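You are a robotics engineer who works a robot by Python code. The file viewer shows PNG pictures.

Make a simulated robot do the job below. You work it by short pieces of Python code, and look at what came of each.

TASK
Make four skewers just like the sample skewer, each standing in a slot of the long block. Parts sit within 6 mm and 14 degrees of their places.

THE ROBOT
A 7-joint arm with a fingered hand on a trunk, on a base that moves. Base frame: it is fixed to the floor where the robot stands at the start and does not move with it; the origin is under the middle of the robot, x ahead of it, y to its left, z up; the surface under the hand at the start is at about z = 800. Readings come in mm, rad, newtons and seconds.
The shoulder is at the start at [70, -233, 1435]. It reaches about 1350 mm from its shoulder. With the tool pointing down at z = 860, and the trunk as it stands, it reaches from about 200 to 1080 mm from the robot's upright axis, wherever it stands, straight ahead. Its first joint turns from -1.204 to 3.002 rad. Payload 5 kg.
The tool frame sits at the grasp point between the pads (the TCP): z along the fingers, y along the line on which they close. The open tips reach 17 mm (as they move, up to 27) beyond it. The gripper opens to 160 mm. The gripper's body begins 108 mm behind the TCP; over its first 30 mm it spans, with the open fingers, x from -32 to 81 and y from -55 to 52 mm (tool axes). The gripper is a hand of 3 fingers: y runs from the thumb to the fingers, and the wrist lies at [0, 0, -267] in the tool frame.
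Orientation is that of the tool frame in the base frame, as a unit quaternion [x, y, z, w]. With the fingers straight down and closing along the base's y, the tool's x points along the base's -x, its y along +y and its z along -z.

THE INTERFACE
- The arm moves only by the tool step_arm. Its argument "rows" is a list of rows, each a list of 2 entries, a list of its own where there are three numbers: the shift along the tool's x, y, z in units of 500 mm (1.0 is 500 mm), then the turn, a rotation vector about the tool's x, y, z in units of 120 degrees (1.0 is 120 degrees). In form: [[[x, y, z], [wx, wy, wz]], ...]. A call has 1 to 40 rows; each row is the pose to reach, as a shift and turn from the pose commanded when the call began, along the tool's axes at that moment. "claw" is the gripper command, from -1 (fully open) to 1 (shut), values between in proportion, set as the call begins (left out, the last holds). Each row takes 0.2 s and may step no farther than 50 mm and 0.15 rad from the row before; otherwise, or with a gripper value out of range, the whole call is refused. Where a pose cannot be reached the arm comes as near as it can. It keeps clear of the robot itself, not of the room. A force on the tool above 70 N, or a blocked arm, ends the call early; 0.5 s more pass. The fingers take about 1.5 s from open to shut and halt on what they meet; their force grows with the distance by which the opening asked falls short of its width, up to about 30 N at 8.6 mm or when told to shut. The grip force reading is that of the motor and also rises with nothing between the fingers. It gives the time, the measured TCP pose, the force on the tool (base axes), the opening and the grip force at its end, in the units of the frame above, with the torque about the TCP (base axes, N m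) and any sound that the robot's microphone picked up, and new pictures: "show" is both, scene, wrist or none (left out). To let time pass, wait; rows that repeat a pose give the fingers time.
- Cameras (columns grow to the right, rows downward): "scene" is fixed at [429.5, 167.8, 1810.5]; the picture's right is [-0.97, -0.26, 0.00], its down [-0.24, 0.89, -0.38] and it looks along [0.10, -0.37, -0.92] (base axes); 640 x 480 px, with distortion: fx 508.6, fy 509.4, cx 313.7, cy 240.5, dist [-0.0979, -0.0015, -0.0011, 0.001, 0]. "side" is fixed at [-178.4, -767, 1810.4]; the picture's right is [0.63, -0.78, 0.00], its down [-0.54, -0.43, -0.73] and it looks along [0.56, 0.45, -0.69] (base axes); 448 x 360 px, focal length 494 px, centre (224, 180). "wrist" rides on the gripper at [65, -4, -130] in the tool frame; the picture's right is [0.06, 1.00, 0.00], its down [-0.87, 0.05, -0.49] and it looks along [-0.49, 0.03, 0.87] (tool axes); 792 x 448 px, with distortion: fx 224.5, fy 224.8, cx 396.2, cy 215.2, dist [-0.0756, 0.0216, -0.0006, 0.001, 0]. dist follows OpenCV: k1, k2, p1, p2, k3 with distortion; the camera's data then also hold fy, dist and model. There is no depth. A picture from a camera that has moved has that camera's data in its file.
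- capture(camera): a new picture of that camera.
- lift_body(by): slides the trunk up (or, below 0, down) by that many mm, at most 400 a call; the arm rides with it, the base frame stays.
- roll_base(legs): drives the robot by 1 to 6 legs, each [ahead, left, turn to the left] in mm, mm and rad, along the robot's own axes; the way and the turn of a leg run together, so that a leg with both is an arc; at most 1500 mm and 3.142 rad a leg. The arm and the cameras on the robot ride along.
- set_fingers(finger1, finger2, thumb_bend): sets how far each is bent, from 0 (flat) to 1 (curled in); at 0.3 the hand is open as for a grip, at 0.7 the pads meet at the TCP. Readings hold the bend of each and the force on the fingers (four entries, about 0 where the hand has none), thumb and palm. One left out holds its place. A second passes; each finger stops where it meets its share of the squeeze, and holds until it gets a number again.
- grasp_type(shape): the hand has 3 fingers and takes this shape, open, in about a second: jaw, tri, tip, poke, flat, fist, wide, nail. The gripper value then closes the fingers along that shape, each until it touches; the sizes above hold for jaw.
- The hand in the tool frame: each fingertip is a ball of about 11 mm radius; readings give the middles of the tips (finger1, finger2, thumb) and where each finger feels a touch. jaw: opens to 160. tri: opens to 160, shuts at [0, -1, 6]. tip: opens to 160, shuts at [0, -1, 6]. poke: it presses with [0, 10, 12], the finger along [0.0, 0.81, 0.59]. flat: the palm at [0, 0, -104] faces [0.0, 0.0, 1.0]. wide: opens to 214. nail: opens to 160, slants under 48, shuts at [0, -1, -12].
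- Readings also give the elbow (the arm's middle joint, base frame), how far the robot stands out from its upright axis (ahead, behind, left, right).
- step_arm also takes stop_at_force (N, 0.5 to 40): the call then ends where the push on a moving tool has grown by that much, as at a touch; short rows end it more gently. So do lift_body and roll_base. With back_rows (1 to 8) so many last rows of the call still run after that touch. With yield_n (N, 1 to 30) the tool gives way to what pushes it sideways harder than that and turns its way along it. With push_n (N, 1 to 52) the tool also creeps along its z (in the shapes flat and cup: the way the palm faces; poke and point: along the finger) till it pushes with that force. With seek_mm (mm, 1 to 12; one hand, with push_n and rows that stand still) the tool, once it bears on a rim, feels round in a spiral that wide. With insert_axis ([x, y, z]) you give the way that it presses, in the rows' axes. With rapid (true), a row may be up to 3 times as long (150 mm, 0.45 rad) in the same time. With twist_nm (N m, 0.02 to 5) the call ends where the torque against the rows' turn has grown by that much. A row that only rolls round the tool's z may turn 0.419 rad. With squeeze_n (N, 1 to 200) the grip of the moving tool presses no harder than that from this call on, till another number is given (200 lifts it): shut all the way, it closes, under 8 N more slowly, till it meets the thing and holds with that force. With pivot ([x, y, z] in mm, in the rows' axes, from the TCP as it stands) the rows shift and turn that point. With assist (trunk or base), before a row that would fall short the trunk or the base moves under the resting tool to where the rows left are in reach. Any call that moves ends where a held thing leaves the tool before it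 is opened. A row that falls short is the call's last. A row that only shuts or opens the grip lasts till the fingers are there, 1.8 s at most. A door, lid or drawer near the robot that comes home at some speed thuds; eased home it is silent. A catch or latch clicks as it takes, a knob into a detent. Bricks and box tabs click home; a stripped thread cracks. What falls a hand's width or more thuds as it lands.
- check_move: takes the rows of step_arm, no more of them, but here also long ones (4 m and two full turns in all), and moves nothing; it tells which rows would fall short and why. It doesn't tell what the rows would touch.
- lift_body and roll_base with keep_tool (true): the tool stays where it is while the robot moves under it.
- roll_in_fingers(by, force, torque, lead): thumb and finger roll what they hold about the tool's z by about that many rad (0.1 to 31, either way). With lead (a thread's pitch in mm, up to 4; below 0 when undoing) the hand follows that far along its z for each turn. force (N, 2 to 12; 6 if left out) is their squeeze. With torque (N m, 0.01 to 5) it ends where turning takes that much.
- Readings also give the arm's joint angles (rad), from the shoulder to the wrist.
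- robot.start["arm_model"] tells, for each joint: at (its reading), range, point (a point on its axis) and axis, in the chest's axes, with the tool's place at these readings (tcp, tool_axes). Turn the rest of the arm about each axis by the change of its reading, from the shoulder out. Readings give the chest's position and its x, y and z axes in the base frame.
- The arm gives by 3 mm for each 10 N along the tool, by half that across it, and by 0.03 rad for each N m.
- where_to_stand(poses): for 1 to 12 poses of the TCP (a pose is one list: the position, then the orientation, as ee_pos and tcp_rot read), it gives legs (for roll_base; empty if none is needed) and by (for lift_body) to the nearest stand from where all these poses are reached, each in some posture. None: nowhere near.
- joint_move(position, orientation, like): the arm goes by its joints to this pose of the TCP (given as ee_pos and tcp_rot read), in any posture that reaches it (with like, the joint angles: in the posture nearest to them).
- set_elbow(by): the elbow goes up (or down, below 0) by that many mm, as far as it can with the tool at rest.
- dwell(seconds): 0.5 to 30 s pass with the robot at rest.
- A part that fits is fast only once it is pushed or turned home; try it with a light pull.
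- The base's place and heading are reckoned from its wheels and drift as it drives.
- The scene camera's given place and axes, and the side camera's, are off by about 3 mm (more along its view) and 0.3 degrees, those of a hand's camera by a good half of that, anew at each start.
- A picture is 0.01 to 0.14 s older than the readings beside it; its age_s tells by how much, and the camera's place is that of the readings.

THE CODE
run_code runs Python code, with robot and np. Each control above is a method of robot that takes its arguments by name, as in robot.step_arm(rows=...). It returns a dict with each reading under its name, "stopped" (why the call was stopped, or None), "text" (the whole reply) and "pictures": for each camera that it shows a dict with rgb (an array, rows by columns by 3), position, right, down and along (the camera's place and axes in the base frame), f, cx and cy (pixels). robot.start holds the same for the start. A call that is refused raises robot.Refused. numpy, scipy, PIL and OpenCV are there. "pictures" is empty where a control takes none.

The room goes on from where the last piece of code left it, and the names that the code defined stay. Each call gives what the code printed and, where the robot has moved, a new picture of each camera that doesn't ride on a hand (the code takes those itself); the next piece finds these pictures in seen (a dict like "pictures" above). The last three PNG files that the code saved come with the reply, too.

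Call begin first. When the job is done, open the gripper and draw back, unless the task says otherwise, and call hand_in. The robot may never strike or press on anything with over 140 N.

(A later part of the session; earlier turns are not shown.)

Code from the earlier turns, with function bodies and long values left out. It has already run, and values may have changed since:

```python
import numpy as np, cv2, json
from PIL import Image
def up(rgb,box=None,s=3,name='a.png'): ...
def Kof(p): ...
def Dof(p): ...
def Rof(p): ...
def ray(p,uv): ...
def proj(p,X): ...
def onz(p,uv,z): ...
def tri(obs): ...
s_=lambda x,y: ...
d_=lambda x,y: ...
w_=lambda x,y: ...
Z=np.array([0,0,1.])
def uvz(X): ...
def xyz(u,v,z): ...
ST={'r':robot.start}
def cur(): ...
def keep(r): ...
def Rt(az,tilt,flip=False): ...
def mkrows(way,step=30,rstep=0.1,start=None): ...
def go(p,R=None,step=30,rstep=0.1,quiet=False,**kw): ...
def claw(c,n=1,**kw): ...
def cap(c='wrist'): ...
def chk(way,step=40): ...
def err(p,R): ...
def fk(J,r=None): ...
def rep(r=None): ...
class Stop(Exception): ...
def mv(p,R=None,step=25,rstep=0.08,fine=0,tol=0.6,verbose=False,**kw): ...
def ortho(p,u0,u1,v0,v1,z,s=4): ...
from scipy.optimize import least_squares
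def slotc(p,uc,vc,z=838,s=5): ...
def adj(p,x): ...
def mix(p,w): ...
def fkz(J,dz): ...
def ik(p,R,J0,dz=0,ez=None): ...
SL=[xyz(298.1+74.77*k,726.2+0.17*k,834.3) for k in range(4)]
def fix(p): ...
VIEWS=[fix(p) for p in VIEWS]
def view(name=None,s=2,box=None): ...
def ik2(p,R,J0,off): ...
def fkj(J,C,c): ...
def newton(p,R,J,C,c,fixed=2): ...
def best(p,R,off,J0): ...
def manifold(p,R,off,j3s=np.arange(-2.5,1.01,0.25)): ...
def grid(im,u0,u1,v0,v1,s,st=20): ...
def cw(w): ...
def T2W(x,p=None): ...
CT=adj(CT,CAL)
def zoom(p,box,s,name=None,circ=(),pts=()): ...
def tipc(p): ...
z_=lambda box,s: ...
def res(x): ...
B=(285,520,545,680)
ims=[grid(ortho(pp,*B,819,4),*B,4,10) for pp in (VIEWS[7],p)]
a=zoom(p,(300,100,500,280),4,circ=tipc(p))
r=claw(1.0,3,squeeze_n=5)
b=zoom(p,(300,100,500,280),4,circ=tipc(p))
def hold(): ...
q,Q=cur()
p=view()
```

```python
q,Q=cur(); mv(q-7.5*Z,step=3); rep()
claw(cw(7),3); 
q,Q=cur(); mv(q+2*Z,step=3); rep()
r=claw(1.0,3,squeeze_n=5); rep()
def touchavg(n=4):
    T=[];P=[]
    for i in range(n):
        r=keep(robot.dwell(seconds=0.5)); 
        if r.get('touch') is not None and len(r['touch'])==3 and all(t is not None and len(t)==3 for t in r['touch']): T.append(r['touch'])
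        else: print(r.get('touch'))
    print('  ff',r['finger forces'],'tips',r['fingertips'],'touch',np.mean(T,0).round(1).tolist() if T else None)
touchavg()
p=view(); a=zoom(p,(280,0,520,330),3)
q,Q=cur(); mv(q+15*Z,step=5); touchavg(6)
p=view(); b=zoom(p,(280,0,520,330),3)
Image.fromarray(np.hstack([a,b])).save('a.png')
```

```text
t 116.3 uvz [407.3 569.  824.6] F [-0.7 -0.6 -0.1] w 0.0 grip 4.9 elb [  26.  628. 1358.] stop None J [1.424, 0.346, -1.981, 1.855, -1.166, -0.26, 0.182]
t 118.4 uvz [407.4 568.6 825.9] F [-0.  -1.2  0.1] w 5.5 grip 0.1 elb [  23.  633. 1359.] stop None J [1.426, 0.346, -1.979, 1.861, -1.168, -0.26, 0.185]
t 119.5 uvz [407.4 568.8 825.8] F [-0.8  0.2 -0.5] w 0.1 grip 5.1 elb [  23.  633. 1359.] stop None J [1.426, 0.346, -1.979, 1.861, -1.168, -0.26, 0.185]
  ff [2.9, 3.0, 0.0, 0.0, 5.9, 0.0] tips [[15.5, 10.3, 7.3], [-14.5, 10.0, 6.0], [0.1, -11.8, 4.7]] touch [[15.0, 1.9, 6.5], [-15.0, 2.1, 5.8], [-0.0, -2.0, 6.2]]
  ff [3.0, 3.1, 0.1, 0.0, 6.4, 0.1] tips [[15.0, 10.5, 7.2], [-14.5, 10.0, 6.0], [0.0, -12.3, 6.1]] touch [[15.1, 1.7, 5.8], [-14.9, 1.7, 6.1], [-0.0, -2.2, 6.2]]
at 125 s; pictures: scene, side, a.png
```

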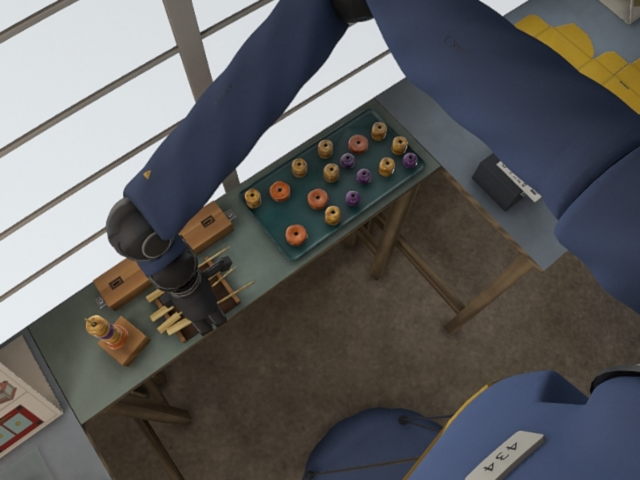

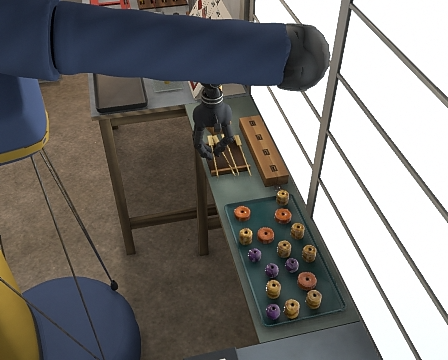

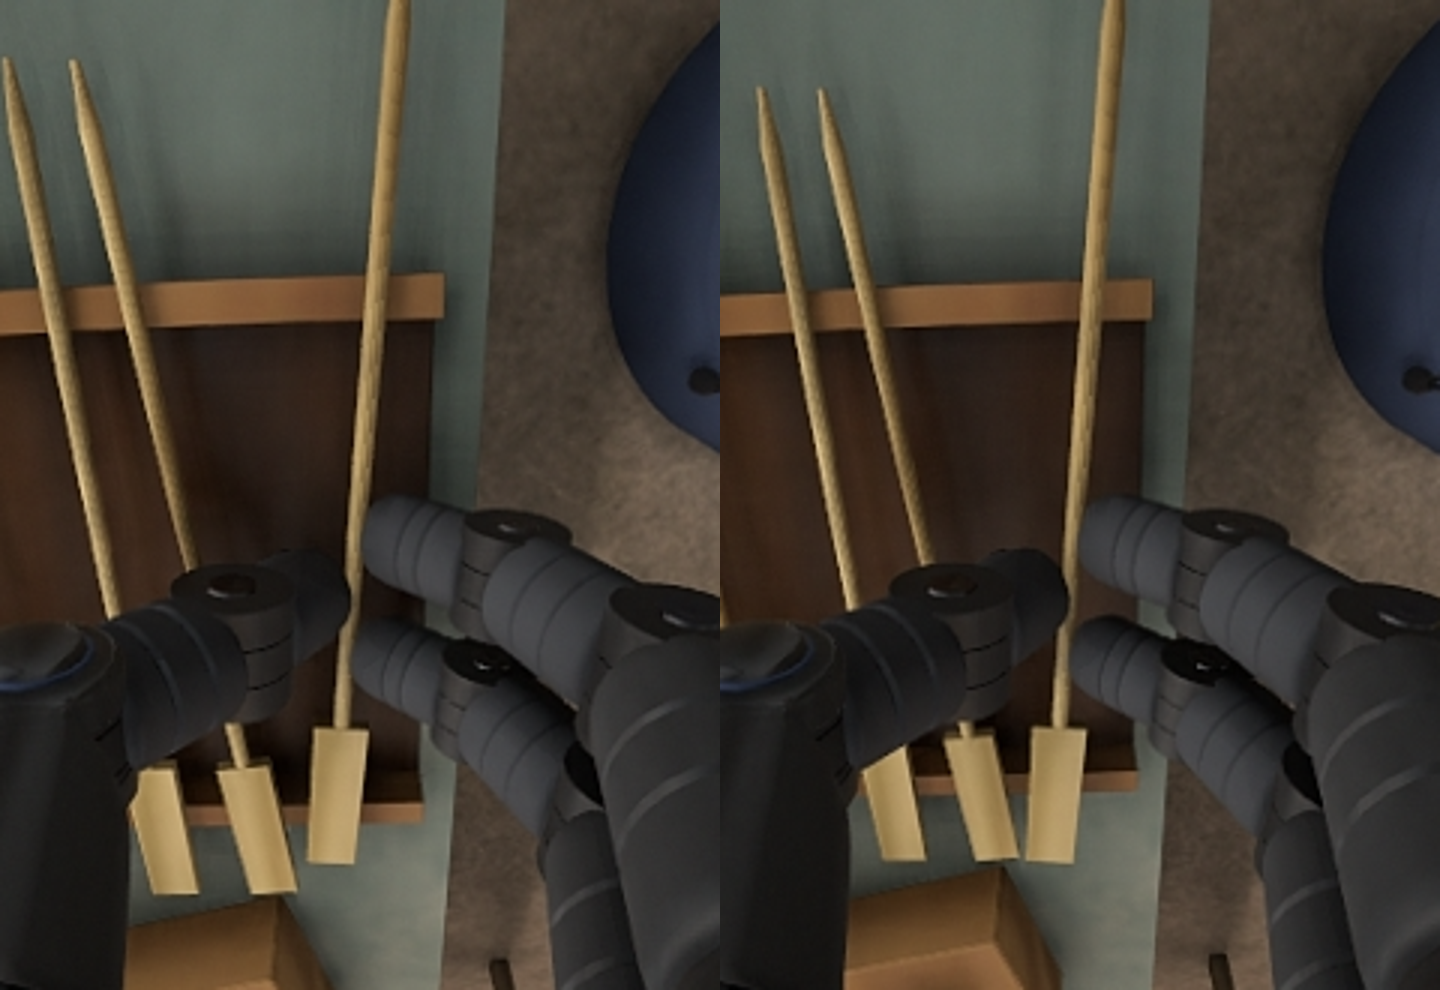

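```python
mv(xyz(400,590,920),Rt(90,0),step=15)
mv(xyz(340,600,1040),Rt(90,0),step=20); rep(); hold()
Ja=np.array(ST['r']['joint angles'])
def CC(): return np.array(ST['r']['chest axes']).T,np.array(ST['r']['chest position'])
def simpath(Ja,Jb,n=10):
    C,c=CC()
    for s in np.linspace(0,1,n+1):
        P,Q,_=fkj(Ja+(Jb-Ja)*s,C,c)
        print('%.1f'%s,'tcp',uvz(P[7]).round(0),'tip',uvz(P[7]+115*Q[:,0]).round(0),'pad',uvz(P[7]-85*Q[:,0]).round(0),'wr',uvz(P[5]).round(0),'elb',uvz(P[3]).round(0))
pH,RH=xyz(340,620,1040),Rt(10,90,True)
Jb,P=newton(pH,RH,np.array([0.1,0.1,-0.9,1.66,0.93,-0.06,1.51]),*CC()); print(Jb.round(2).tolist())
simpath(Ja,Jb)
```

```text
t 129.0 uvz [ 341.   599.1 1040.2] F [ 0.3 -0.2 -0.4] w 0.1 grip 5.2 elb [ -55.  614. 1554.] stop None J [1.799, 0.492, -1.986, 2.087, -1.206, 0.021, 0.164]
  t 129.0 ff [3.1, 3.3, 0.0, 0.0, 6.3, 0.0] tips [[15.0, 10.5, 7.2], [-14.5, 10.0, 6.0], [0.0, -12.3, 6.1]] touch [[15.9, 1.4, 5.6], [-14.9, 0.8, 5.8], [0.2, -2.1, 6.1]]
[-0.06, 0.39, -0.9, 2.22, 1.0, -0.33, 1.43]
0.0 tcp [ 343.  594. 1043.] tip [ 228.  594. 1043.] pad [ 428.  594. 1044.] wr [ 342.  592. 1310.] elb [ -57.  613. 1553.]
0.1 tcp [ 461.  510. 1006.] tip [351. 496. 975.] pad [ 542.  521. 1030.] wr [ 384.  551. 1259.] elb [ -49.  625. 1463.]
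0.2 tcp [ 566.  432. 1014.] tip [471. 393. 962.] pad [ 636.  461. 1053.] wr [ 419.  508. 1224.] elb [ -43.  620. 1371.]
0.3 tcp [ 648.  379. 1057.] tip [ 577.  310. 1000.] pad [ 702.  430. 1099.] wr [ 445.  471. 1202.] elb [ -41.  599. 1281.]
0.4 tcp [ 703.  361. 1119.] tip [ 659.  265. 1074.] pad [ 736.  432. 1152.] wr [ 459.  442. 1189.] elb [ -42.  563. 1196.]
0.5 tcp [ 725.  383. 1180.] tip [ 708.  270. 1163.] pad [ 738.  466. 1192.] wr [ 462.  424. 1179.] elb [ -47.  512. 1119.]
0.6 tcp [ 712.  436. 1221.] tip [ 717.  323. 1242.] pad [ 708.  520. 1206.] wr [ 452.  414. 1166.] elb [ -53.  448. 1051.]
0.7 tcp [ 663.  507. 1228.] tip [ 683.  411. 1288.] pad [ 648.  578. 1185.] wr [ 429.  408. 1147.] elb [-63. 372. 996.]
0.8 tcp [ 580.  575. 1196.] tip [ 604.  508. 1287.] pad [ 563.  624. 1130.] wr [ 394.  401. 1118.] elb [-74. 288. 955.]
0.9 tcp [ 470.  618. 1129.] tip [ 487.  586. 1239.] pad [ 458.  641. 1049.] wr [ 348.  385. 1081.] elb [-87. 198. 930.]
1.0 tcp [ 340.  620. 1040.] tip [ 340.  620. 1155.] pad [340. 620. 955.] wr [ 294.  357. 1040.] elb [-100.  104.  921.]
at 129 s; pictures: scene, side
```

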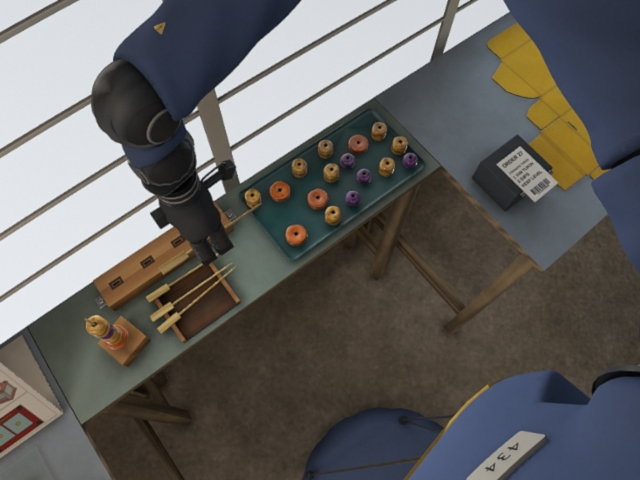

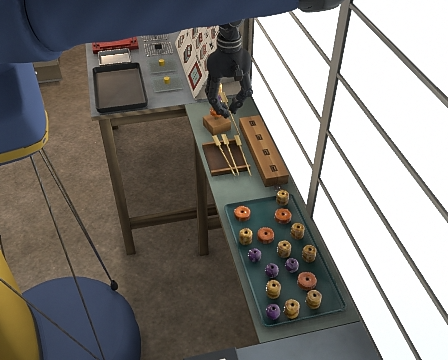

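```python
C,c=CC()
TR=[fkj(Ja+(Jb-Ja)*s,C,c)[1] for s in np.linspace(0,1,11)]
TP=[xyz(*a) for a in [(340,600,1040),(380,570,1060),(420,540,1080),(450,520,1100),(470,520,1110),(480,520,1120),(470,540,1120),(450,560,1110),(420,580,1090),(390,600,1060),(360,620,1040)]]
TR[0]=Rt(90,0);TR[-1]=RH
J=Ja.copy()
for i in range(11):
    J[2]=Ja[2]+(Jb[2]-Ja[2])*i/10
    J,P=newton(TP[i],TR[i],J,C,c); print(J.round(2).tolist(),'elb',uvz(P[3]).round(0),'wr',uvz(P[5]).round(0))
r=robot.check_move(rows=mkrows(list(zip(TP[1:],TR[1:])),50,0.149)); print(r['text'])
```

```text
[1.79, 0.5, -1.99, 2.07, -1.21, 0.03, 0.14] elb [ -59.  613. 1550.] wr [ 340.  600. 1307.]
[1.71, 0.65, -1.88, 2.1, -1.02, 0.13, 0.16] elb [-137.  592. 1506.] wr [ 303.  610. 1312.]
[1.57, 0.76, -1.77, 2.11, -0.82, 0.24, 0.26] elb [-194.  566. 1443.] wr [ 273.  616. 1290.]
[1.38, 0.85, -1.66, 2.11, -0.59, 0.32, 0.41] elb [-238.  532. 1372.] wr [ 246.  612. 1245.]
[1.14, 0.9, -1.55, 2.09, -0.34, 0.38, 0.59] elb [-264.  490. 1295.] wr [ 226.  601. 1180.]
[0.88, 0.92, -1.44, 2.11, -0.07, 0.36, 0.82] elb [-279.  439. 1220.] wr [ 216.  561. 1119.]
[0.64, 0.9, -1.33, 2.11, 0.19, 0.31, 1.05] elb [-283.  381. 1152.] wr [ 210.  517. 1065.]
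[0.4, 0.84, -1.23, 2.14, 0.42, 0.2, 1.24] elb [-272.  314. 1087.] wr [ 216.  461. 1028.]
[0.19, 0.74, -1.12, 2.17, 0.62, 0.04, 1.38] elb [-243.  240. 1025.] wr [ 234.  406. 1011.]
[0.03, 0.57, -1.01, 2.19, 0.8, -0.14, 1.45] elb [-182.  164.  964.] wr [ 268.  368. 1012.]
[-0.06, 0.35, -0.9, 2.2, 0.99, -0.32, 1.4] elb [-76. 100. 913.] wr [ 314.  357. 1040.]
would fall short: row 24, 25, 26, 27, 28, 29, 30 (row 24: joint 2, 5 at its end (1 is at the shoulder); short by 4.0 mm and 1.815 rad; another posture of the arm reaches the last pose; with assist the robot looks for a place from which the rows are in reach)
fingertips at the last pose, as now bent (base frame): [[714.0, -101.0, 1054.0], [714.0, -101.0, 1024.0], [723.0, -81.0, 1039.0]]
at 129 s; pictures: scene, side
```

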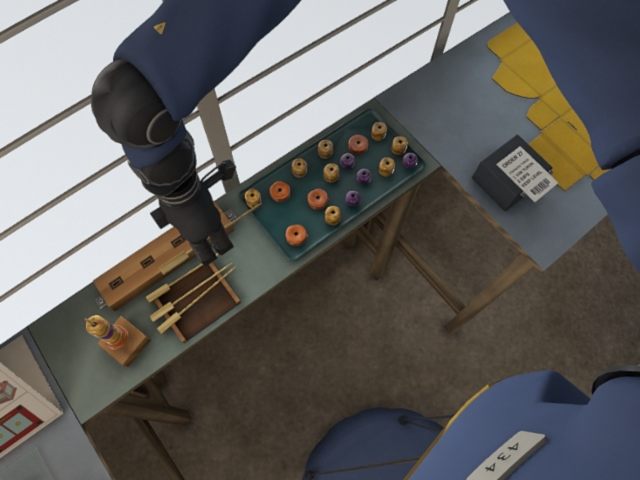

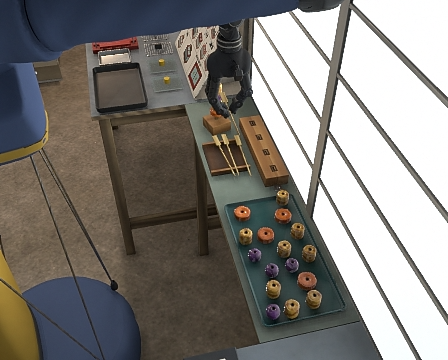

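```python
EZ=[1550,1506,1443,1372,1295,1220,1152,1087,1025,964,913]
def elbow_to(z,tol=15):
    dz=z-ST['r']['elbow'][2]
    if abs(dz)>tol:
        r=keep(robot.set_elbow(by=float(dz)))
        if r['stopped']: rep(); raise Stop(r['stopped'])
def gripok(minf=1.0):
    f=ST['r']['finger forces']
    if f[4]<minf: hold(); raise Stop('grip lost')
for i in range(1,6):
    mv(TP[i],TR[i],step=20,rstep=0.08); 
    if i in(3,5): elbow_to(EZ[i])
    rep(); gripok()
hold()
```

```text
t 130.4 uvz [ 379.   570.8 1058. ] F [-0.5  0.  -0.1] w 0.1 grip 4.6 elb [-132.  596. 1512.] stop None J [1.738, 0.635, -1.892, 2.108, -1.018, 0.141, 0.185]
t 132.0 uvz [ 420.2  539.9 1080.7] F [ 0.6 -0.3  0.2] w 0.1 grip 4.7 elb [-194.  569. 1451.] stop None J [1.599, 0.759, -1.787, 2.126, -0.803, 0.234, 0.286]
t 133.4 uvz [ 450.6  520.9 1100.9] F [-0.7 -0.2 -0.4] w 0.1 grip 4.7 elb [-235.  538. 1385.] stop None J [1.431, 0.848, -1.714, 2.129, -0.553, 0.314, 0.436]
t 135.2 uvz [ 469.6  521.  1110.5] F [-0.2  0.2 -0.2] w 0.1 grip 5.0 elb [-261.  502. 1317.] stop None J [1.225, 0.902, -1.649, 2.119, -0.274, 0.358, 0.627]
t 137.7 uvz [ 478.9  518.7 1118.8] F [ 0.4 -0.1 -0.2] w 0.1 grip 4.7 elb [-276.  446. 1219.] stop None J [0.911, 0.915, -1.47, 2.124, -0.051, 0.349, 0.827]
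  t 137.7 ff [2.8, 3.1, 0.0, 0.0, 6.1, 0.0] tips [[15.3, 10.5, 6.6], [-14.5, 10.0, 6.0], [0.0, -12.4, 5.2]] touch [[15.5, 1.8, 6.4], [-15.1, 1.5, 6.0], [0.3, -2.1, 6.5]]
at 138 s; pictures: scene, side
```

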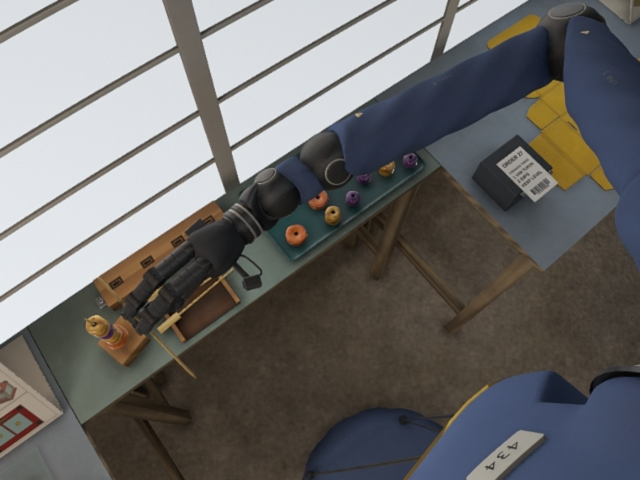

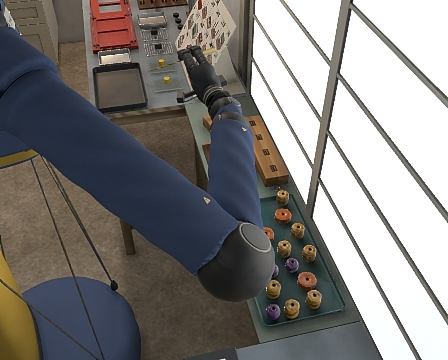

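```python
for i in range(6,11):
    mv(TP[i],TR[i],step=20,rstep=0.08); 
    if i in(6,7,8,9): elbow_to(EZ[i],25)
    rep(); gripok()
hold()
chk([(xyz(373,720,960),Rt(0,90,True)),(xyz(373,720,885),None)])
p=view('a.png')
```

```text
t 139.2 uvz [ 469.   540.3 1121.1] F [-1.  -0.2 -0.2] w 0.1 grip 4.9 elb [-284.  396. 1160.] stop None J [0.693, 0.904, -1.393, 2.135, 0.218, 0.284, 1.054]
t 140.9 uvz [ 452.3  559.7 1109.6] F [ 0.2  0.7 -0.4] w 0.1 grip 4.3 elb [-269.  337. 1095.] stop None J [0.471, 0.843, -1.319, 2.149, 0.49, 0.178, 1.243]
t 142.4 uvz [ 420.3  581.1 1090.9] F [ 0.1 -0.3 -1.1] w 0.1 grip 5.2 elb [-250.  279. 1039.] stop None J [0.302, 0.768, -1.257, 2.187, 0.721, 0.0, 1.386]
t 144.0 uvz [ 389.2  598.7 1058.7] F [-0.2  0.1  0.2] w 0.1 grip 5.7 elb [-192.  223.  978.] stop None J [0.161, 0.62, -1.189, 2.197, 0.958, -0.173, 1.452]
t 145.6 uvz [ 360.   620.6 1040.1] F [-0.  -0.2 -0.1] w 0.1 grip 4.3 elb [-102.  176.  924.] stop None J [0.082, 0.426, -1.086, 2.21, 1.183, -0.358, 1.415]
  t 145.6 ff [3.0, 2.8, 0.1, 0.0, 5.8, 0.0] tips [[14.8, 9.9, 7.8], [-15.6, 9.5, 7.7], [0.2, -12.4, 5.2]] touch [[14.8, 1.9, 6.5], [-15.4, 1.8, 5.7], [0.5, -1.8, 5.0]]
every row is in reach
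fingertips at the last pose, as now bent (base frame): [[798.0, -150.0, 901.0], [798.0, -150.0, 871.0], [810.0, -132.0, 886.0]]
at 146 s; pictures: scene, side, a.png
```

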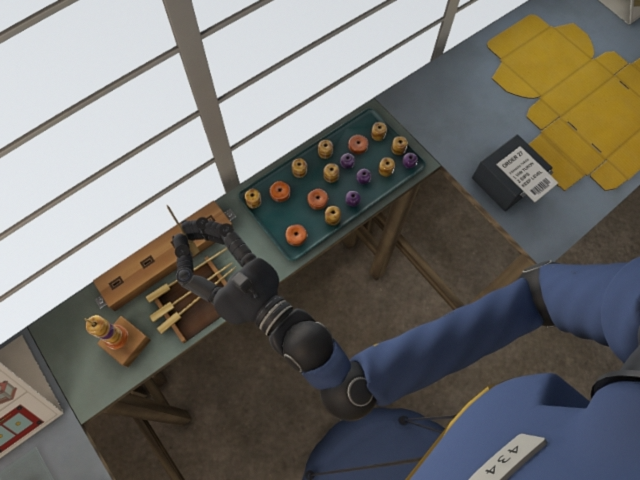

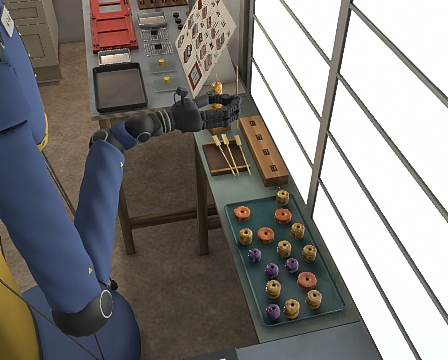

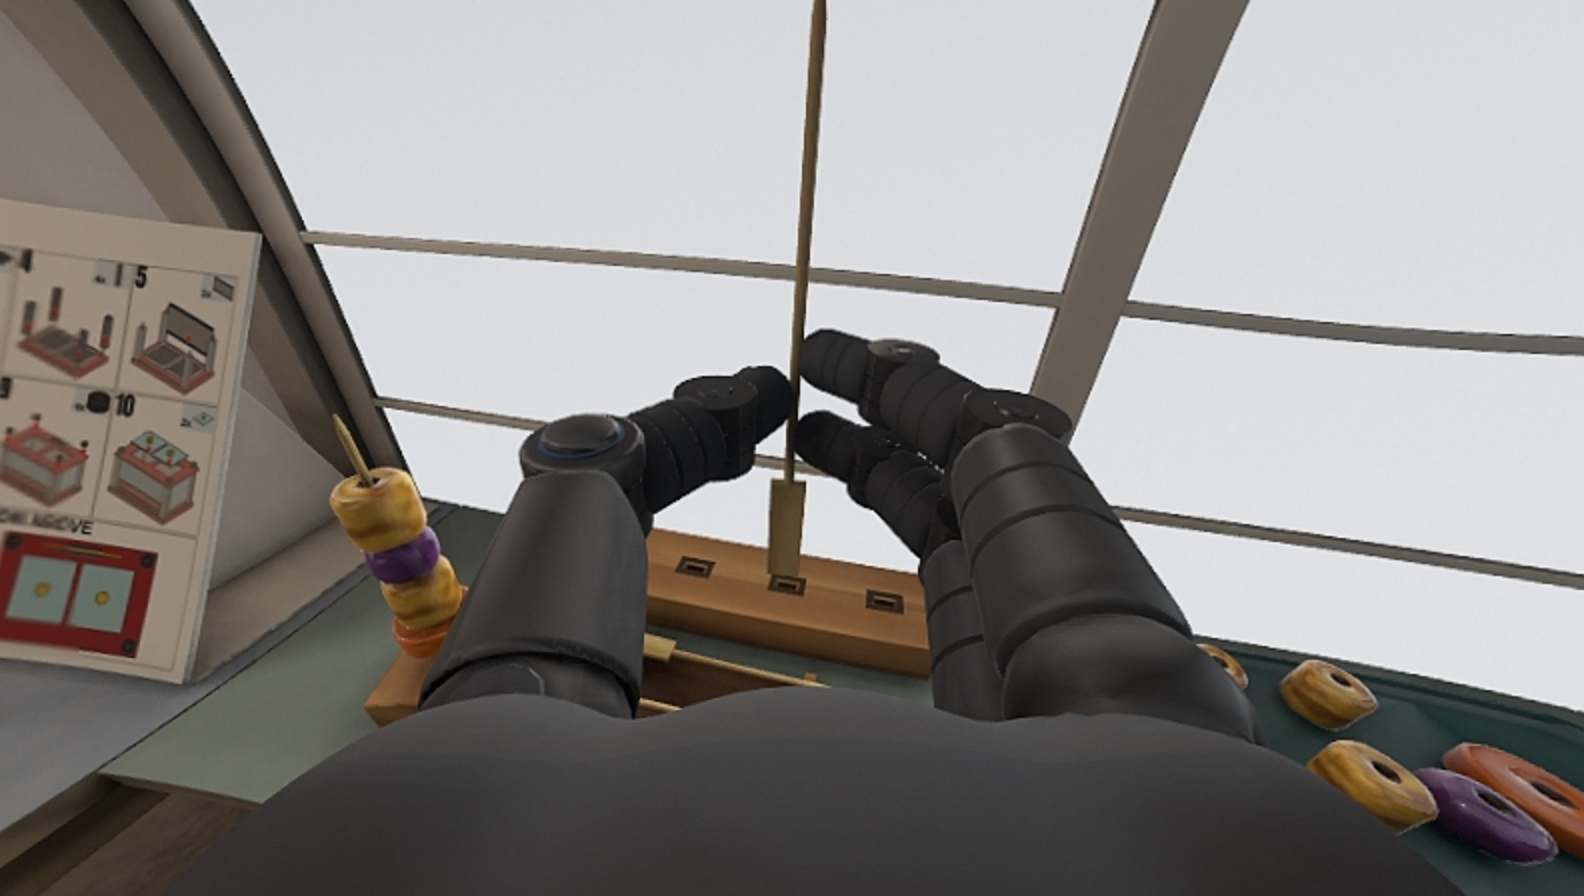

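```python
RI=Rt(0,90,True)
mv(xyz(373,700,990),RI,step=20); 
mv(SL[1]+xyz(0,-6,85+15),RI,step=15,fine=1,verbose=True); rep(); hold()
p=view(); zoom(p,(340,220,450,330),9,'a.png',pts=[proj(p,SL[1])]+[proj(CT,[x_,y_,4]) for x_ in(-35,-85) for y_ in(-7,7)])
for k in range(4): print(k,slotc(p,*uvz(SL[k])[:2],834.3),uvz(SL[k]))
```

```text
err [-0.6 -0.5  0.8] [-0.1 -0.2 -0.5]
  err [ 0.5  0.3 -0.6] [-0.1  0.4  0.3]
t 149.2 uvz [372.3 720.1 934.9] F [-0.   0.1 -0.7] w 0.1 grip 5.1 elb [-13. 186. 903.] stop None J [0.115, 0.262, -0.958, 1.831, 1.155, -0.267, 1.562]
  t 149.2 ff [3.1, 2.8, 0.0, 0.0, 5.8, 0.0] tips [[14.8, 9.9, 7.8], [-15.6, 9.5, 7.7], [0.2, -12.4, 5.2]] touch [[14.7, 1.8, 6.3], [-15.3, 1.3, 6.6], [0.0, -2.0, 6.1]]
0 (array([297. , 728.7]), 0.43239137530326843) [298.1 726.2 834.3]
1 (array([372. , 728.9]), 0.8780534863471985) [372.9 726.4 834.3]
2 (array([446.9, 730.2]), 0.35138970613479614) [447.6 726.5 834.3]
3 (array([523.3, 729.2]), 0.7246615290641785) [522.4 726.7 834.3]
at 149 s; pictures: scene, side, a.png
```

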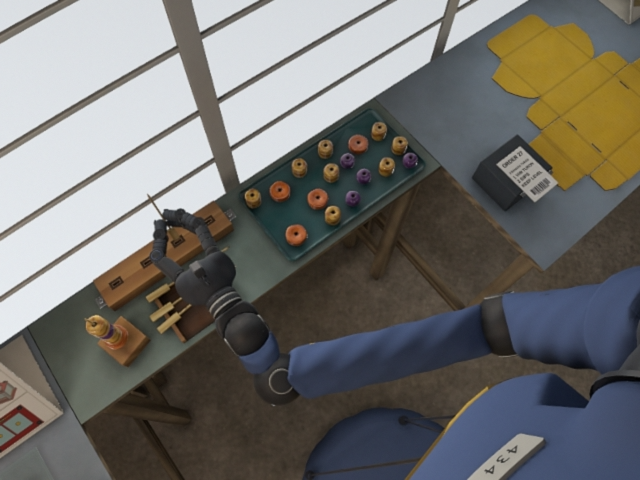

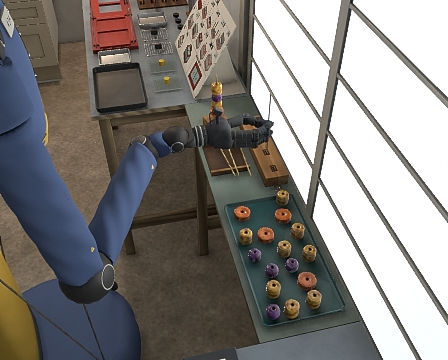

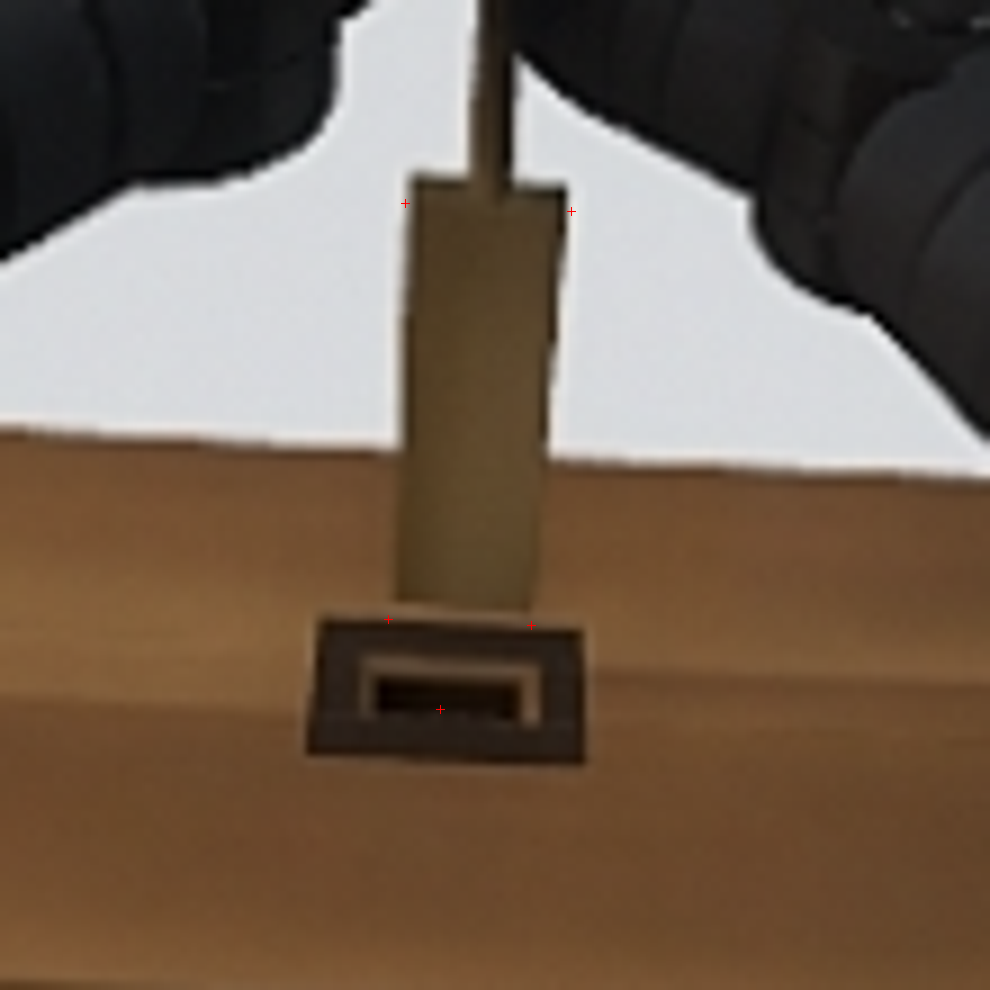

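```python
from scipy.ndimage import map_coordinates, gaussian_filter
def edgefind(img,q,n,rng=3.0,pol=1):
    # strongest edge along n from q; pol=+1: brighter along n
    ts=np.arange(-rng-1,rng+1.01,0.1); P=q[None]+ts[:,None]*n[None]
    if P[:,0].min()<1 or P[:,0].max()>img.shape[1]-2 or P[:,1].min()<1 or P[:,1].max()>img.shape[0]-2: return None,0
    I=map_coordinates(img,[P[:,1],P[:,0]],order=3,prefilter=False); g=(I[10:]-I[:-10]); g=np.abs(g) if pol==0 else g*pol
    i=np.argmax(g[5:-5])+5; return q+n*ts[5:-5][i],g[i]
FW,FH=13.75,8.6
def slotfit(p,ks=(0,1,2,3),verbose=True,fitsize=False,x0=np.zeros(3)):
    img=p['rgb'].astype(float); red=img[...,0]; rb=img[...,0]-img[...,2]
    x=np.r_[x0,0,0]
    for rg in (4.0,2.0,1.5):
        E=[]
        for k in ks:
            for (a,b,na,nb) in [(t,s*FH,0,s) for t in np.linspace(-11,11,9) for s in(-1,1)]+[(s*FW,t,s,0) for t in np.linspace(-6,6,6) for s in(-1,1)]:
                X=SL[k]+xyz(a,b,0); N=xyz(na,nb,0); Tn=xyz(nb,na,0)
                q=proj(p,X+x[:3]); tt=proj(p,X+x[:3]+Tn)-q; n=np.array([tt[1],-tt[0]]); n/=np.linalg.norm(n)
                if n@(proj(p,X+x[:3]+N)-q)<0: n=-n
                e,g=edgefind(red,q,n,rg)
                if e is None or g<10: continue
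                o=e+2*n; i_=e-1.5*n
                if map_coordinates(rb,[[o[1]],[o[0]]],order=1)[0]<35 or map_coordinates(rb,[[i_[1]],[i_[0]]],order=1)[0]<8: continue
                E.append((X,n,e,xyz(na,0,0),xyz(0,nb,0),k))
        if len(E)<10: print('few edges'); return None
        XX=np.array([e[0] for e in E]);NN=np.array([e[1] for e in E]);EE=np.array([e[2] for e in E]);A=np.array([e[3] for e in E]);Bb=np.array([e[4] for e in E])
        def f(x): return np.r_[((proj(p,XX+x[:3]+A*x[3]+Bb*x[4])-EE)*NN).sum(1)/0.25,x[:3]/3,x[3:]/(3 if fitsize else 0.05)]
        s=least_squares(f,x,loss='soft_l1'); x=s.x
    sd=np.sqrt(np.diag(np.linalg.inv(s.jac.T@s.jac)))
    if verbose: print('slot shift',uvz(x[:3]).round(2).tolist(),'size',x[3:].round(2).tolist(),'sd',sd[:3].round(2).tolist(),'n',np.bincount([e[5] for e in E],minlength=4),'rms',round(np.median(np.abs(s.fun[:len(E)]))*0.25,2))
    return x[:3]
for i in (5,6,7,8): slotfit(VIEWS[i],fitsize=True)
for pp in VIEWS[-2:]: slotfit(pp,fitsize=True)
def onplane(cam,uv,axis,val):
    o,d=ray(cam,uv); return o+d*(val-o[axis])/d[axis]
for uv in [(390.0,287.0),(393.3,243.0),(391.2,286.6),(394.0,241.4)]: print(uv,onplane(CT,uv,2,4.1))
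```

```text
slot shift [-0.59, 0.5, 0.61] size [0.21, 0.3] sd [0.08, 0.05, 0.19] n [30 30  4 30] rms 0.1
slot shift [0.12, -0.39, -0.76] size [0.2, 0.35] sd [0.04, 0.04, 0.12] n [28 30 30 30] rms 0.11
slot shift [0.23, 0.19, -0.54] size [0.21, 0.32] sd [0.03, 0.04, 0.12] n [30 30 30 30] rms 0.11
slot shift [0.19, 0.68, 0.07] size [0.13, 0.35] sd [0.09, 0.05, 0.19] n [ 0 30 26 30] rms 0.08
slot shift [-0.47, 1.29, 1.52] size [0.19, 0.29] sd [0.25, 0.16, 0.31] n [30 30 30  0] rms 0.06
slot shift [-0.76, 1.37, 1.43] size [0.17, 0.31] sd [0.1, 0.08, 0.12] n [ 9 30  2 21] rms 0.09
(390.0, 287.0) [-83.   -0.6   4.1]
(393.3, 243.0) [-35.5  -0.4   4.1]
(391.2, 286.6) [-82.5   0.4   4.1]
(394.0, 241.4) [-34.    0.1   4.1]
at 149 s; pictures: none, as the robot has not moved
```

```python
FW,FH=13.95,8.92
def cam2tool(p):
    R=Rof(p).T@Rof(CT); return np.array(p['position'])-R@CT['position'],R
def rel(d,step=5,**kw):
    q,Q=cur(); return mv(q+np.array(d),None,step=step,**kw)
def slot_err(k,pad,name=None):
    p=view(); sh=slotfit(p); t,R=cam2tool(p); e=SL[k]+sh-(t+R@pad)
    print('slot - handle end',uvz(e).round(2).tolist(),'stick axis',(uvz(R[:,0])*57.3).round(1)[:2],'wide dir',round(uvz(R[:,1])[1]*57.3,1))
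    if name: zoom(p,(340,220,450,330),7,name,pts=[proj(p,SL[k]+sh)]+[proj(CT,pad+[0,y_,-2]) for y_ in(-7,7)])
    return e
PAD=np.array([-82.7,0.4,6.1])
e=slot_err(1,PAD)
rel(e+[0,0,5]); e=slot_err(1,PAD)
if np.linalg.norm(e[:2])>0.5:
    rel(e+[0,0,3]); e=slot_err(1,PAD)
slot_err(1,PAD,'a.png'); rep()
```

```text
slot shift [-0.76, 1.38, 1.43] size [-0.02, -0.0] sd [0.1, 0.08, 0.12] n [ 9 30  3 21] rms 0.1
slot - handle end [0.8, 1.64, -16.33] stick axis [0.4 0. ] wide dir -0.2
slot shift [0.04, 1.81, -0.04] size [0.01, 0.03] sd [0.1, 0.08, 0.11] n [ 7 25  2 25] rms 0.1
slot - handle end [0.74, 0.04, -5.76] stick axis [ 0.3 -0. ] wide dir -0.3
slot shift [-1.19, 1.91, 0.47] size [0.0, 0.11] sd [0.1, 0.07, 0.1] n [ 6 25  2 28] rms 0.11
slot - handle end [0.01, 0.41, -2.34] stick axis [ 0.3 -0. ] wide dir -0.3
slot shift [-1.17, 1.93, 0.46] size [-0.01, 0.1] sd [0.1, 0.07, 0.1] n [ 6 25  1 28] rms 0.09
slot - handle end [0.02, 0.44, -2.35] stick axis [ 0.3 -0. ] wide dir -0.3
t 150.8 uvz [372.2 721.3 920. ] F [0.1 0.2 0.2] w 0.1 grip 4.8 elb [-10. 184. 904.] stop None J [0.119, 0.264, -0.969, 1.798, 1.159, -0.253, 1.593]
at 151 s; pictures: scene, side, a.png
```

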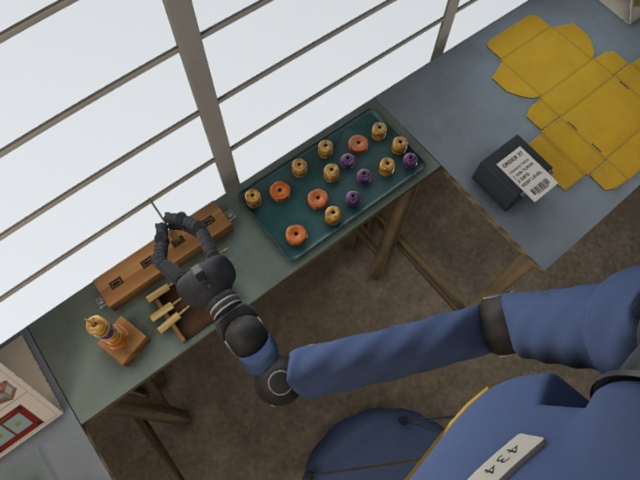

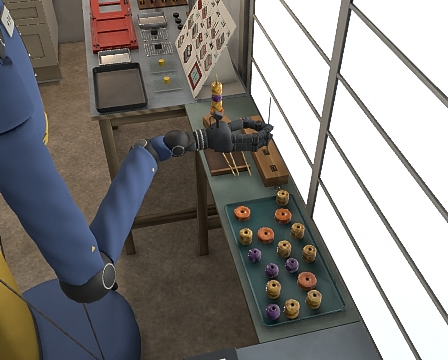

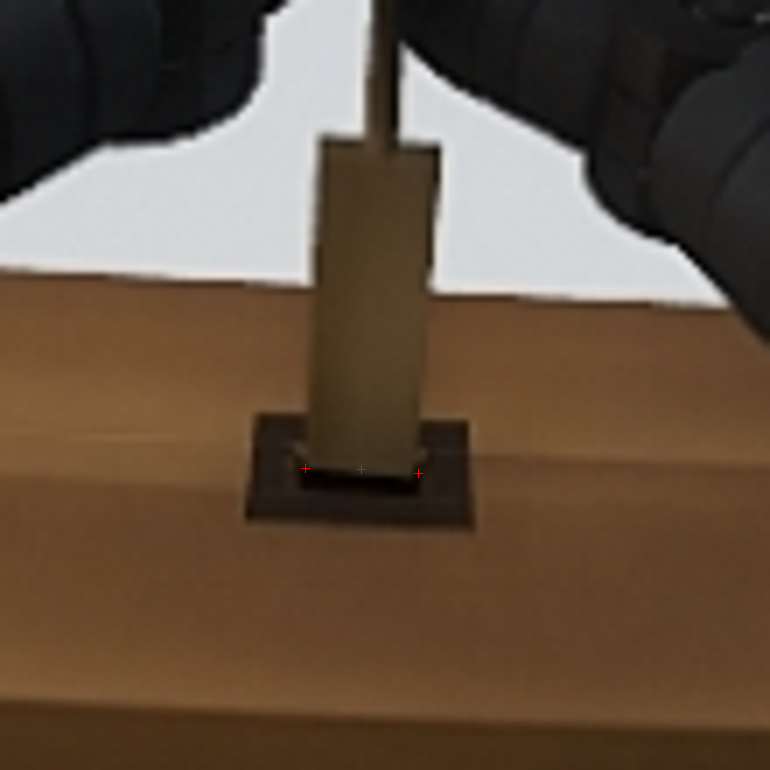

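```python
ims=[]
for dz in (8,8,8):
    r=rel([0,0,-dz],step=1.5,stop_at_force=3); rep(); hold()
    e=slot_err(1,PAD); ims.append(zoom(VIEWS[-1],(360,220,430,310),6))
    if r['stopped']: break
Image.fromarray(np.hstack(ims)).save('a.png')
```

```text
t 152.2 uvz [373.  721.1 912.2] F [ 0.5 -0.  -0.2] w 0.1 grip 5.5 elb [-10. 184. 902.] stop None J [0.117, 0.26, -0.967, 1.782, 1.154, -0.244, 1.607]
  t 152.2 ff [3.0, 2.8, 0.0, 0.1, 5.7, 0.0] tips [[14.8, 9.9, 7.8], [-15.6, 9.5, 7.7], [0.2, -12.4, 5.2]] touch [[15.0, 1.5, 7.0], [-14.9, 2.1, 5.9], [0.0, -1.3, 6.2]]
slot shift [-1.02, 1.55, 0.49] size [0.02, 0.04] sd [0.12, 0.07, 0.1] n [ 3 25  1 30] rms 0.13
slot - handle end [-0.08, 0.4, 5.14] stick axis [ 0.2 -0. ] wide dir -0.3
t 153.7 uvz [374.2 721.1 904.4] F [ 0.5 -0.2 -0.5] w 0.1 grip 4.9 elb [-10. 182. 900.] stop None J [0.113, 0.258, -0.965, 1.766, 1.15, -0.236, 1.62]
  t 153.7 ff [3.0, 2.9, 0.0, 0.1, 5.9, 0.1] tips [[14.8, 9.9, 7.8], [-15.6, 9.5, 7.7], [0.2, -12.4, 5.2]] touch [[14.6, 1.7, 7.0], [-15.1, 1.6, 6.1], [0.1, -1.7, 5.8]]
slot shift [-0.04, 0.58, 0.77] size [0.01, 0.04] sd [0.12, 0.07, 0.1] n [ 0 25  1 30] rms 0.08
slot - handle end [0.08, -0.17, 13.0] stick axis [0.3 0. ] wide dir -0.2
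t 155.2 uvz [374.4 721.2 896.8] F [-0.2 -0.2  0. ] w 0.1 grip 5.2 elb [ -5. 180. 901.] stop None J [0.11, 0.257, -0.965, 1.751, 1.147, -0.225, 1.634]
  t 155.2 ff [2.8, 3.1, 0.1, 0.0, 5.8, 0.1] tips [[14.8, 9.9, 7.8], [-15.6, 9.5, 7.7], [0.2, -12.4, 5.2]] touch [[14.8, 1.5, 7.0], [-15.2, 2.6, 5.9], [0.2, -2.0, 6.1]]
slot shift [-0.47, 1.55, 1.0] size [0.01, 0.04] sd [0.13, 0.07, 0.1] n [ 0 25  0 30] rms 0.1
slot - handle end [-0.77, 0.73, 21.09] stick axis [0.2 0. ] wide dir -0.3
at 155 s; pictures: scene, side, a.png
```

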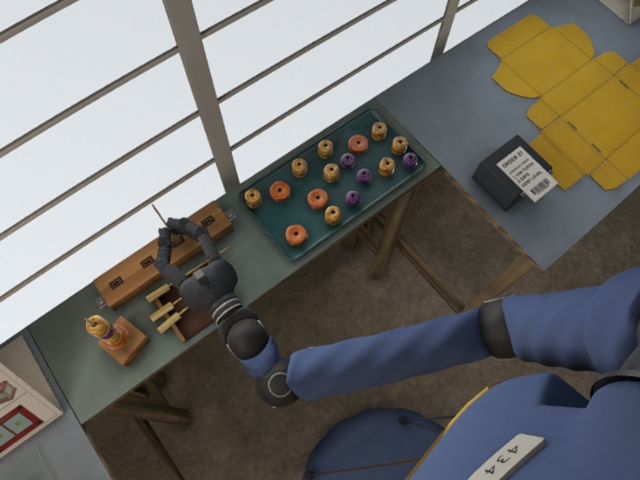

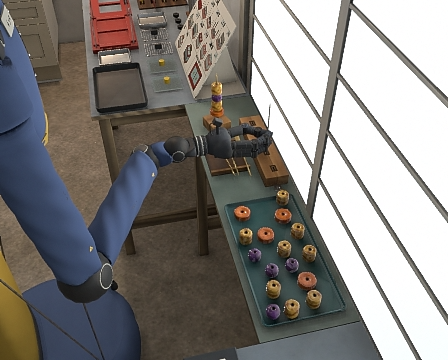

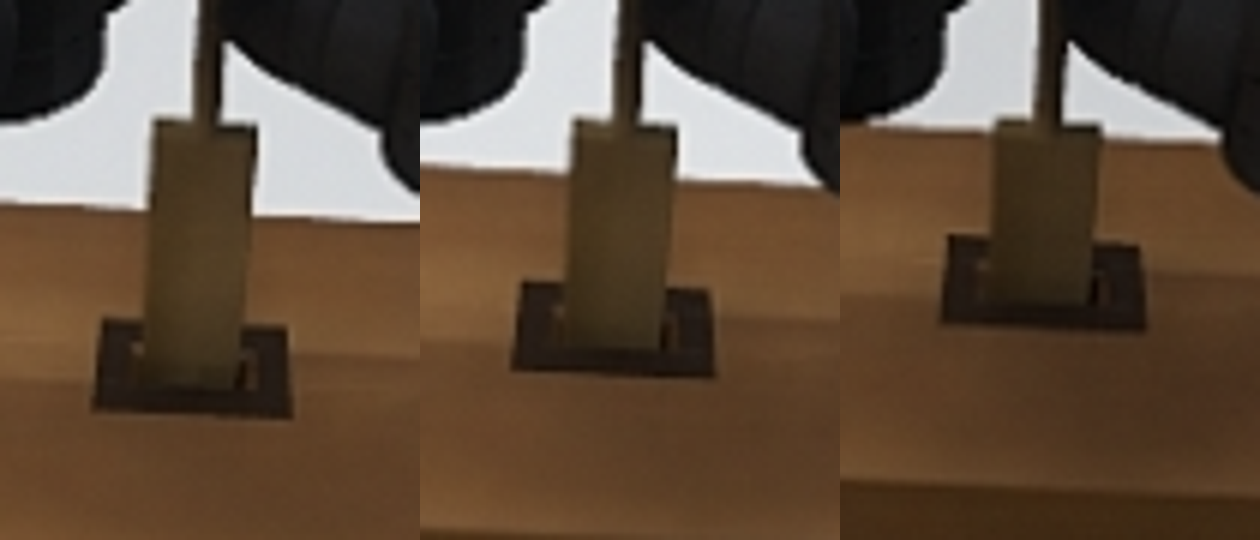

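```python
r=rel([0,0,-14]+xyz(-0.5,0.3,0),step=1.0,stop_at_force=2.5); rep(); hold(); print(r['text'][:300])
e=slot_err(1,PAD,'a.png')
```

```text
t 157.2 uvz [372.8 721.2 892.7] F [-0.9 -0.3  2. ] w 0.1 grip 4.9 elb [-10. 180. 900.] stop stopped in row 7: the force on the tool changed by as much as was asked; the commanded pose now lies on the row's line, as far along as the tool got J [0.108, 0.257, -0.963, 1.742, 1.143, -0.22, 1.642]
t 157.2 uvz [372.8 721.2 892.7] F [-0.9 -0.3  2. ] w 0.1 grip 4.9 elb [-10. 180. 900.] stop stopped in row 7: the force on the tool changed by as much as was asked; the commanded pose now lies on the row's line, as far along as the tool got J [0.108, 0.257, -0.963, 1.742, 1.143, -0.22, 1.642]
  t 157.2 ff [3.1, 2.8, 0.0, 0.0, 5.9, 0.1] tips [[14.8, 9.9, 7.8], [-15.6, 9.5, 7.7], [0.2, -12.4, 5.2]] touch [[15.4, 1.5, 6.8], [-15.0, 2.1, 5.8], [0.0, -1.2, 7.3]]
time_s: 157.2
ee_pos: [799.9, -138.5, 892.7]
tcp_rot: [0.67, -0.226, 0.669, 0.229]
ft_force: [-0.8, -0.5, 2.0]
wrist_torque: [0.04, -0.03, -0.02]
width: 0.1
finger_force: 4.9
shape: jaw
bend: [0.7, 0.7, 0.7]
finger forces: [3.1, 2.8, 0.0, 0.0, 5.9, 0.1]
fingertips: [[14.8, 9.9, 7.8], [-15.6, 9.5, 7.
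slot shift [-0.2, 1.31, 1.0] size [0.01, 0.1] sd [0.13, 0.07, 0.1] n [ 0 25  0 30] rms 0.12
slot - handle end [0.62, 0.14, 25.53] stick axis [ 0.2 -0. ] wide dir -0.3
at 157 s; pictures: scene, side, a.png
```

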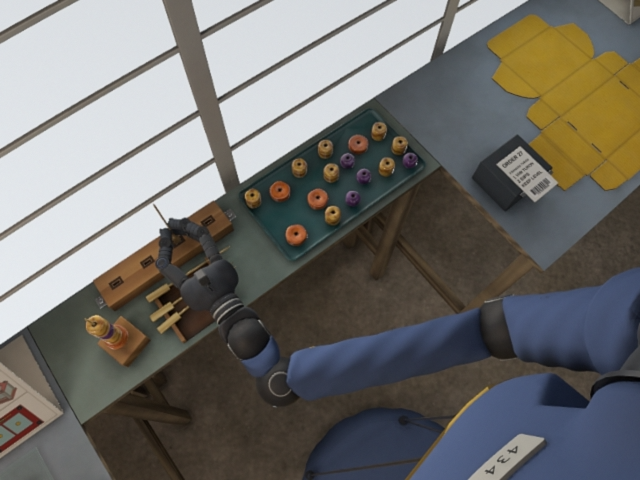

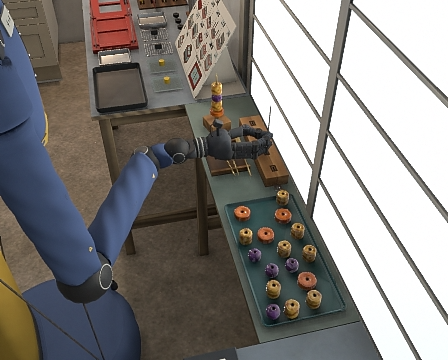

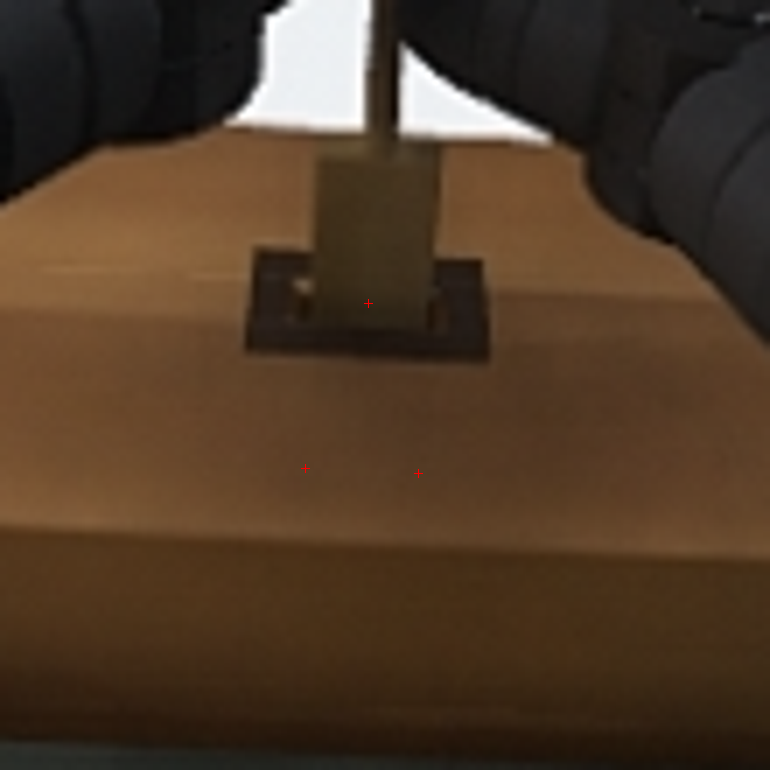

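```python
for i,pp in enumerate(VIEWS): print(i,uvz(pp['tp']).round(0),proj(pp,xyz(573,619.5,1005)).round(0),end=' ; ')
def vplane(p,C0,w=35,z0=790,z1=1020,s=4):
    # picture of the upright plane through C0 that faces the camera
    d=np.array(C0)-np.array(p['position']); d[2]=0; d/=np.linalg.norm(d); rt=np.cross(d,Z)
    aa,zz=np.meshgrid((np.arange(2*w*s)+.5)/s-w,z1-(np.arange((z1-z0)*s)+.5)/s)
    X=np.array([C0[0],C0[1],0])+aa[...,None]*rt+zz[...,None]*Z
    uv=proj(p,X.reshape(-1,3)).reshape(X.shape[0],X.shape[1],2).astype(np.float32)
    im=cv2.remap(np.ascontiguousarray(p['rgb']),uv[...,0],uv[...,1],cv2.INTER_CUBIC)
    for z in range(int(np.ceil(z0/10)*10),z1,10):
        y=int((z1-z)*s); cv2.line(im,(0,y),(8,y),(255,0,0),1); cv2.putText(im,str(z),(10,y+4),0,0.35,(255,0,0),1)
    for y in range(0,im.shape[0],12): cv2.line(im,(w*s,y),(w*s,y+2),(255,0,0),1)
    return im
iH=[i for i,pp in enumerate(VIEWS) if abs(pp['tp'][2]-1040)<3][-1]
Image.fromarray(np.hstack([vplane(VIEWS[i],xyz(573,619.5,0)) for i in (0,3,7,iH,iH+1)])).save('a.png')
```

```text
0 [ 442.  599. 1079.] [373. 271.] ; 1 [440. 640. 930.] [416. 422.] ; 2 [400. 649. 930.] [503. 364.] ; 3 [420. 690. 940.] [737. 309.] ; 4 [400. 680. 940.] [52882. -8897.] ; 5 [379. 641. 961.] [406. 405.] ; 6 [381. 637. 939.] [225. 407.] ; 7 [380. 662. 941.] [ -1. 316.] ; 8 [391. 681. 920.] [-2852.   703.] ; 9 [405. 553. 862.] [218. 699.] ; 10 [405. 555. 823.] [-257. 2175.] ; 11 [406. 556. 822.] [-320. 2410.] ; 12 [406. 556. 822.] [-320. 2410.] ; 13 [404. 565. 821.] [-181. 2238.] ; 14 [406. 568. 822.] [-111. 2113.] ; 15 [404. 568. 822.] [ -96. 2052.] ; 16 [404. 569. 827.] [  -3. 1687.] ; 17 [407. 569. 824.] [  68. 1859.] ; 18 [407. 569. 824.] [  77. 1813.] ; 19 [407. 568. 832.] [ 170. 1329.] ; 20 [407. 569. 826.] [  98.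 1692.] ; 21 [406. 568. 842.] [236. 982.] ; 22 [ 360.  621. 1040.] [166. 209.] ; 23 [372. 720. 935.] [-446433.  -70425.] ; 24 [372. 720. 935.] [-446433.  -70425.] ; 25 [373. 722. 922.] [-5153277. -1071950.] ; 26 [372. 721. 920.] [-9013349. -1993050.] ; 27 [372. 721. 920.] [-9013349. -1993050.] ; 28 [373. 721. 912.] [-58271327. -14830368.] ; 29 [374. 721. 904.] [-7.9e+08 -2.3e+08] ; 30 [374. 721. 897.] [-4.4e+13 -1.4e+13] ; 31 [373. 721. 893.] [2.5e+10 8.8e+09] ;
at 157 s; pictures: a.png
```

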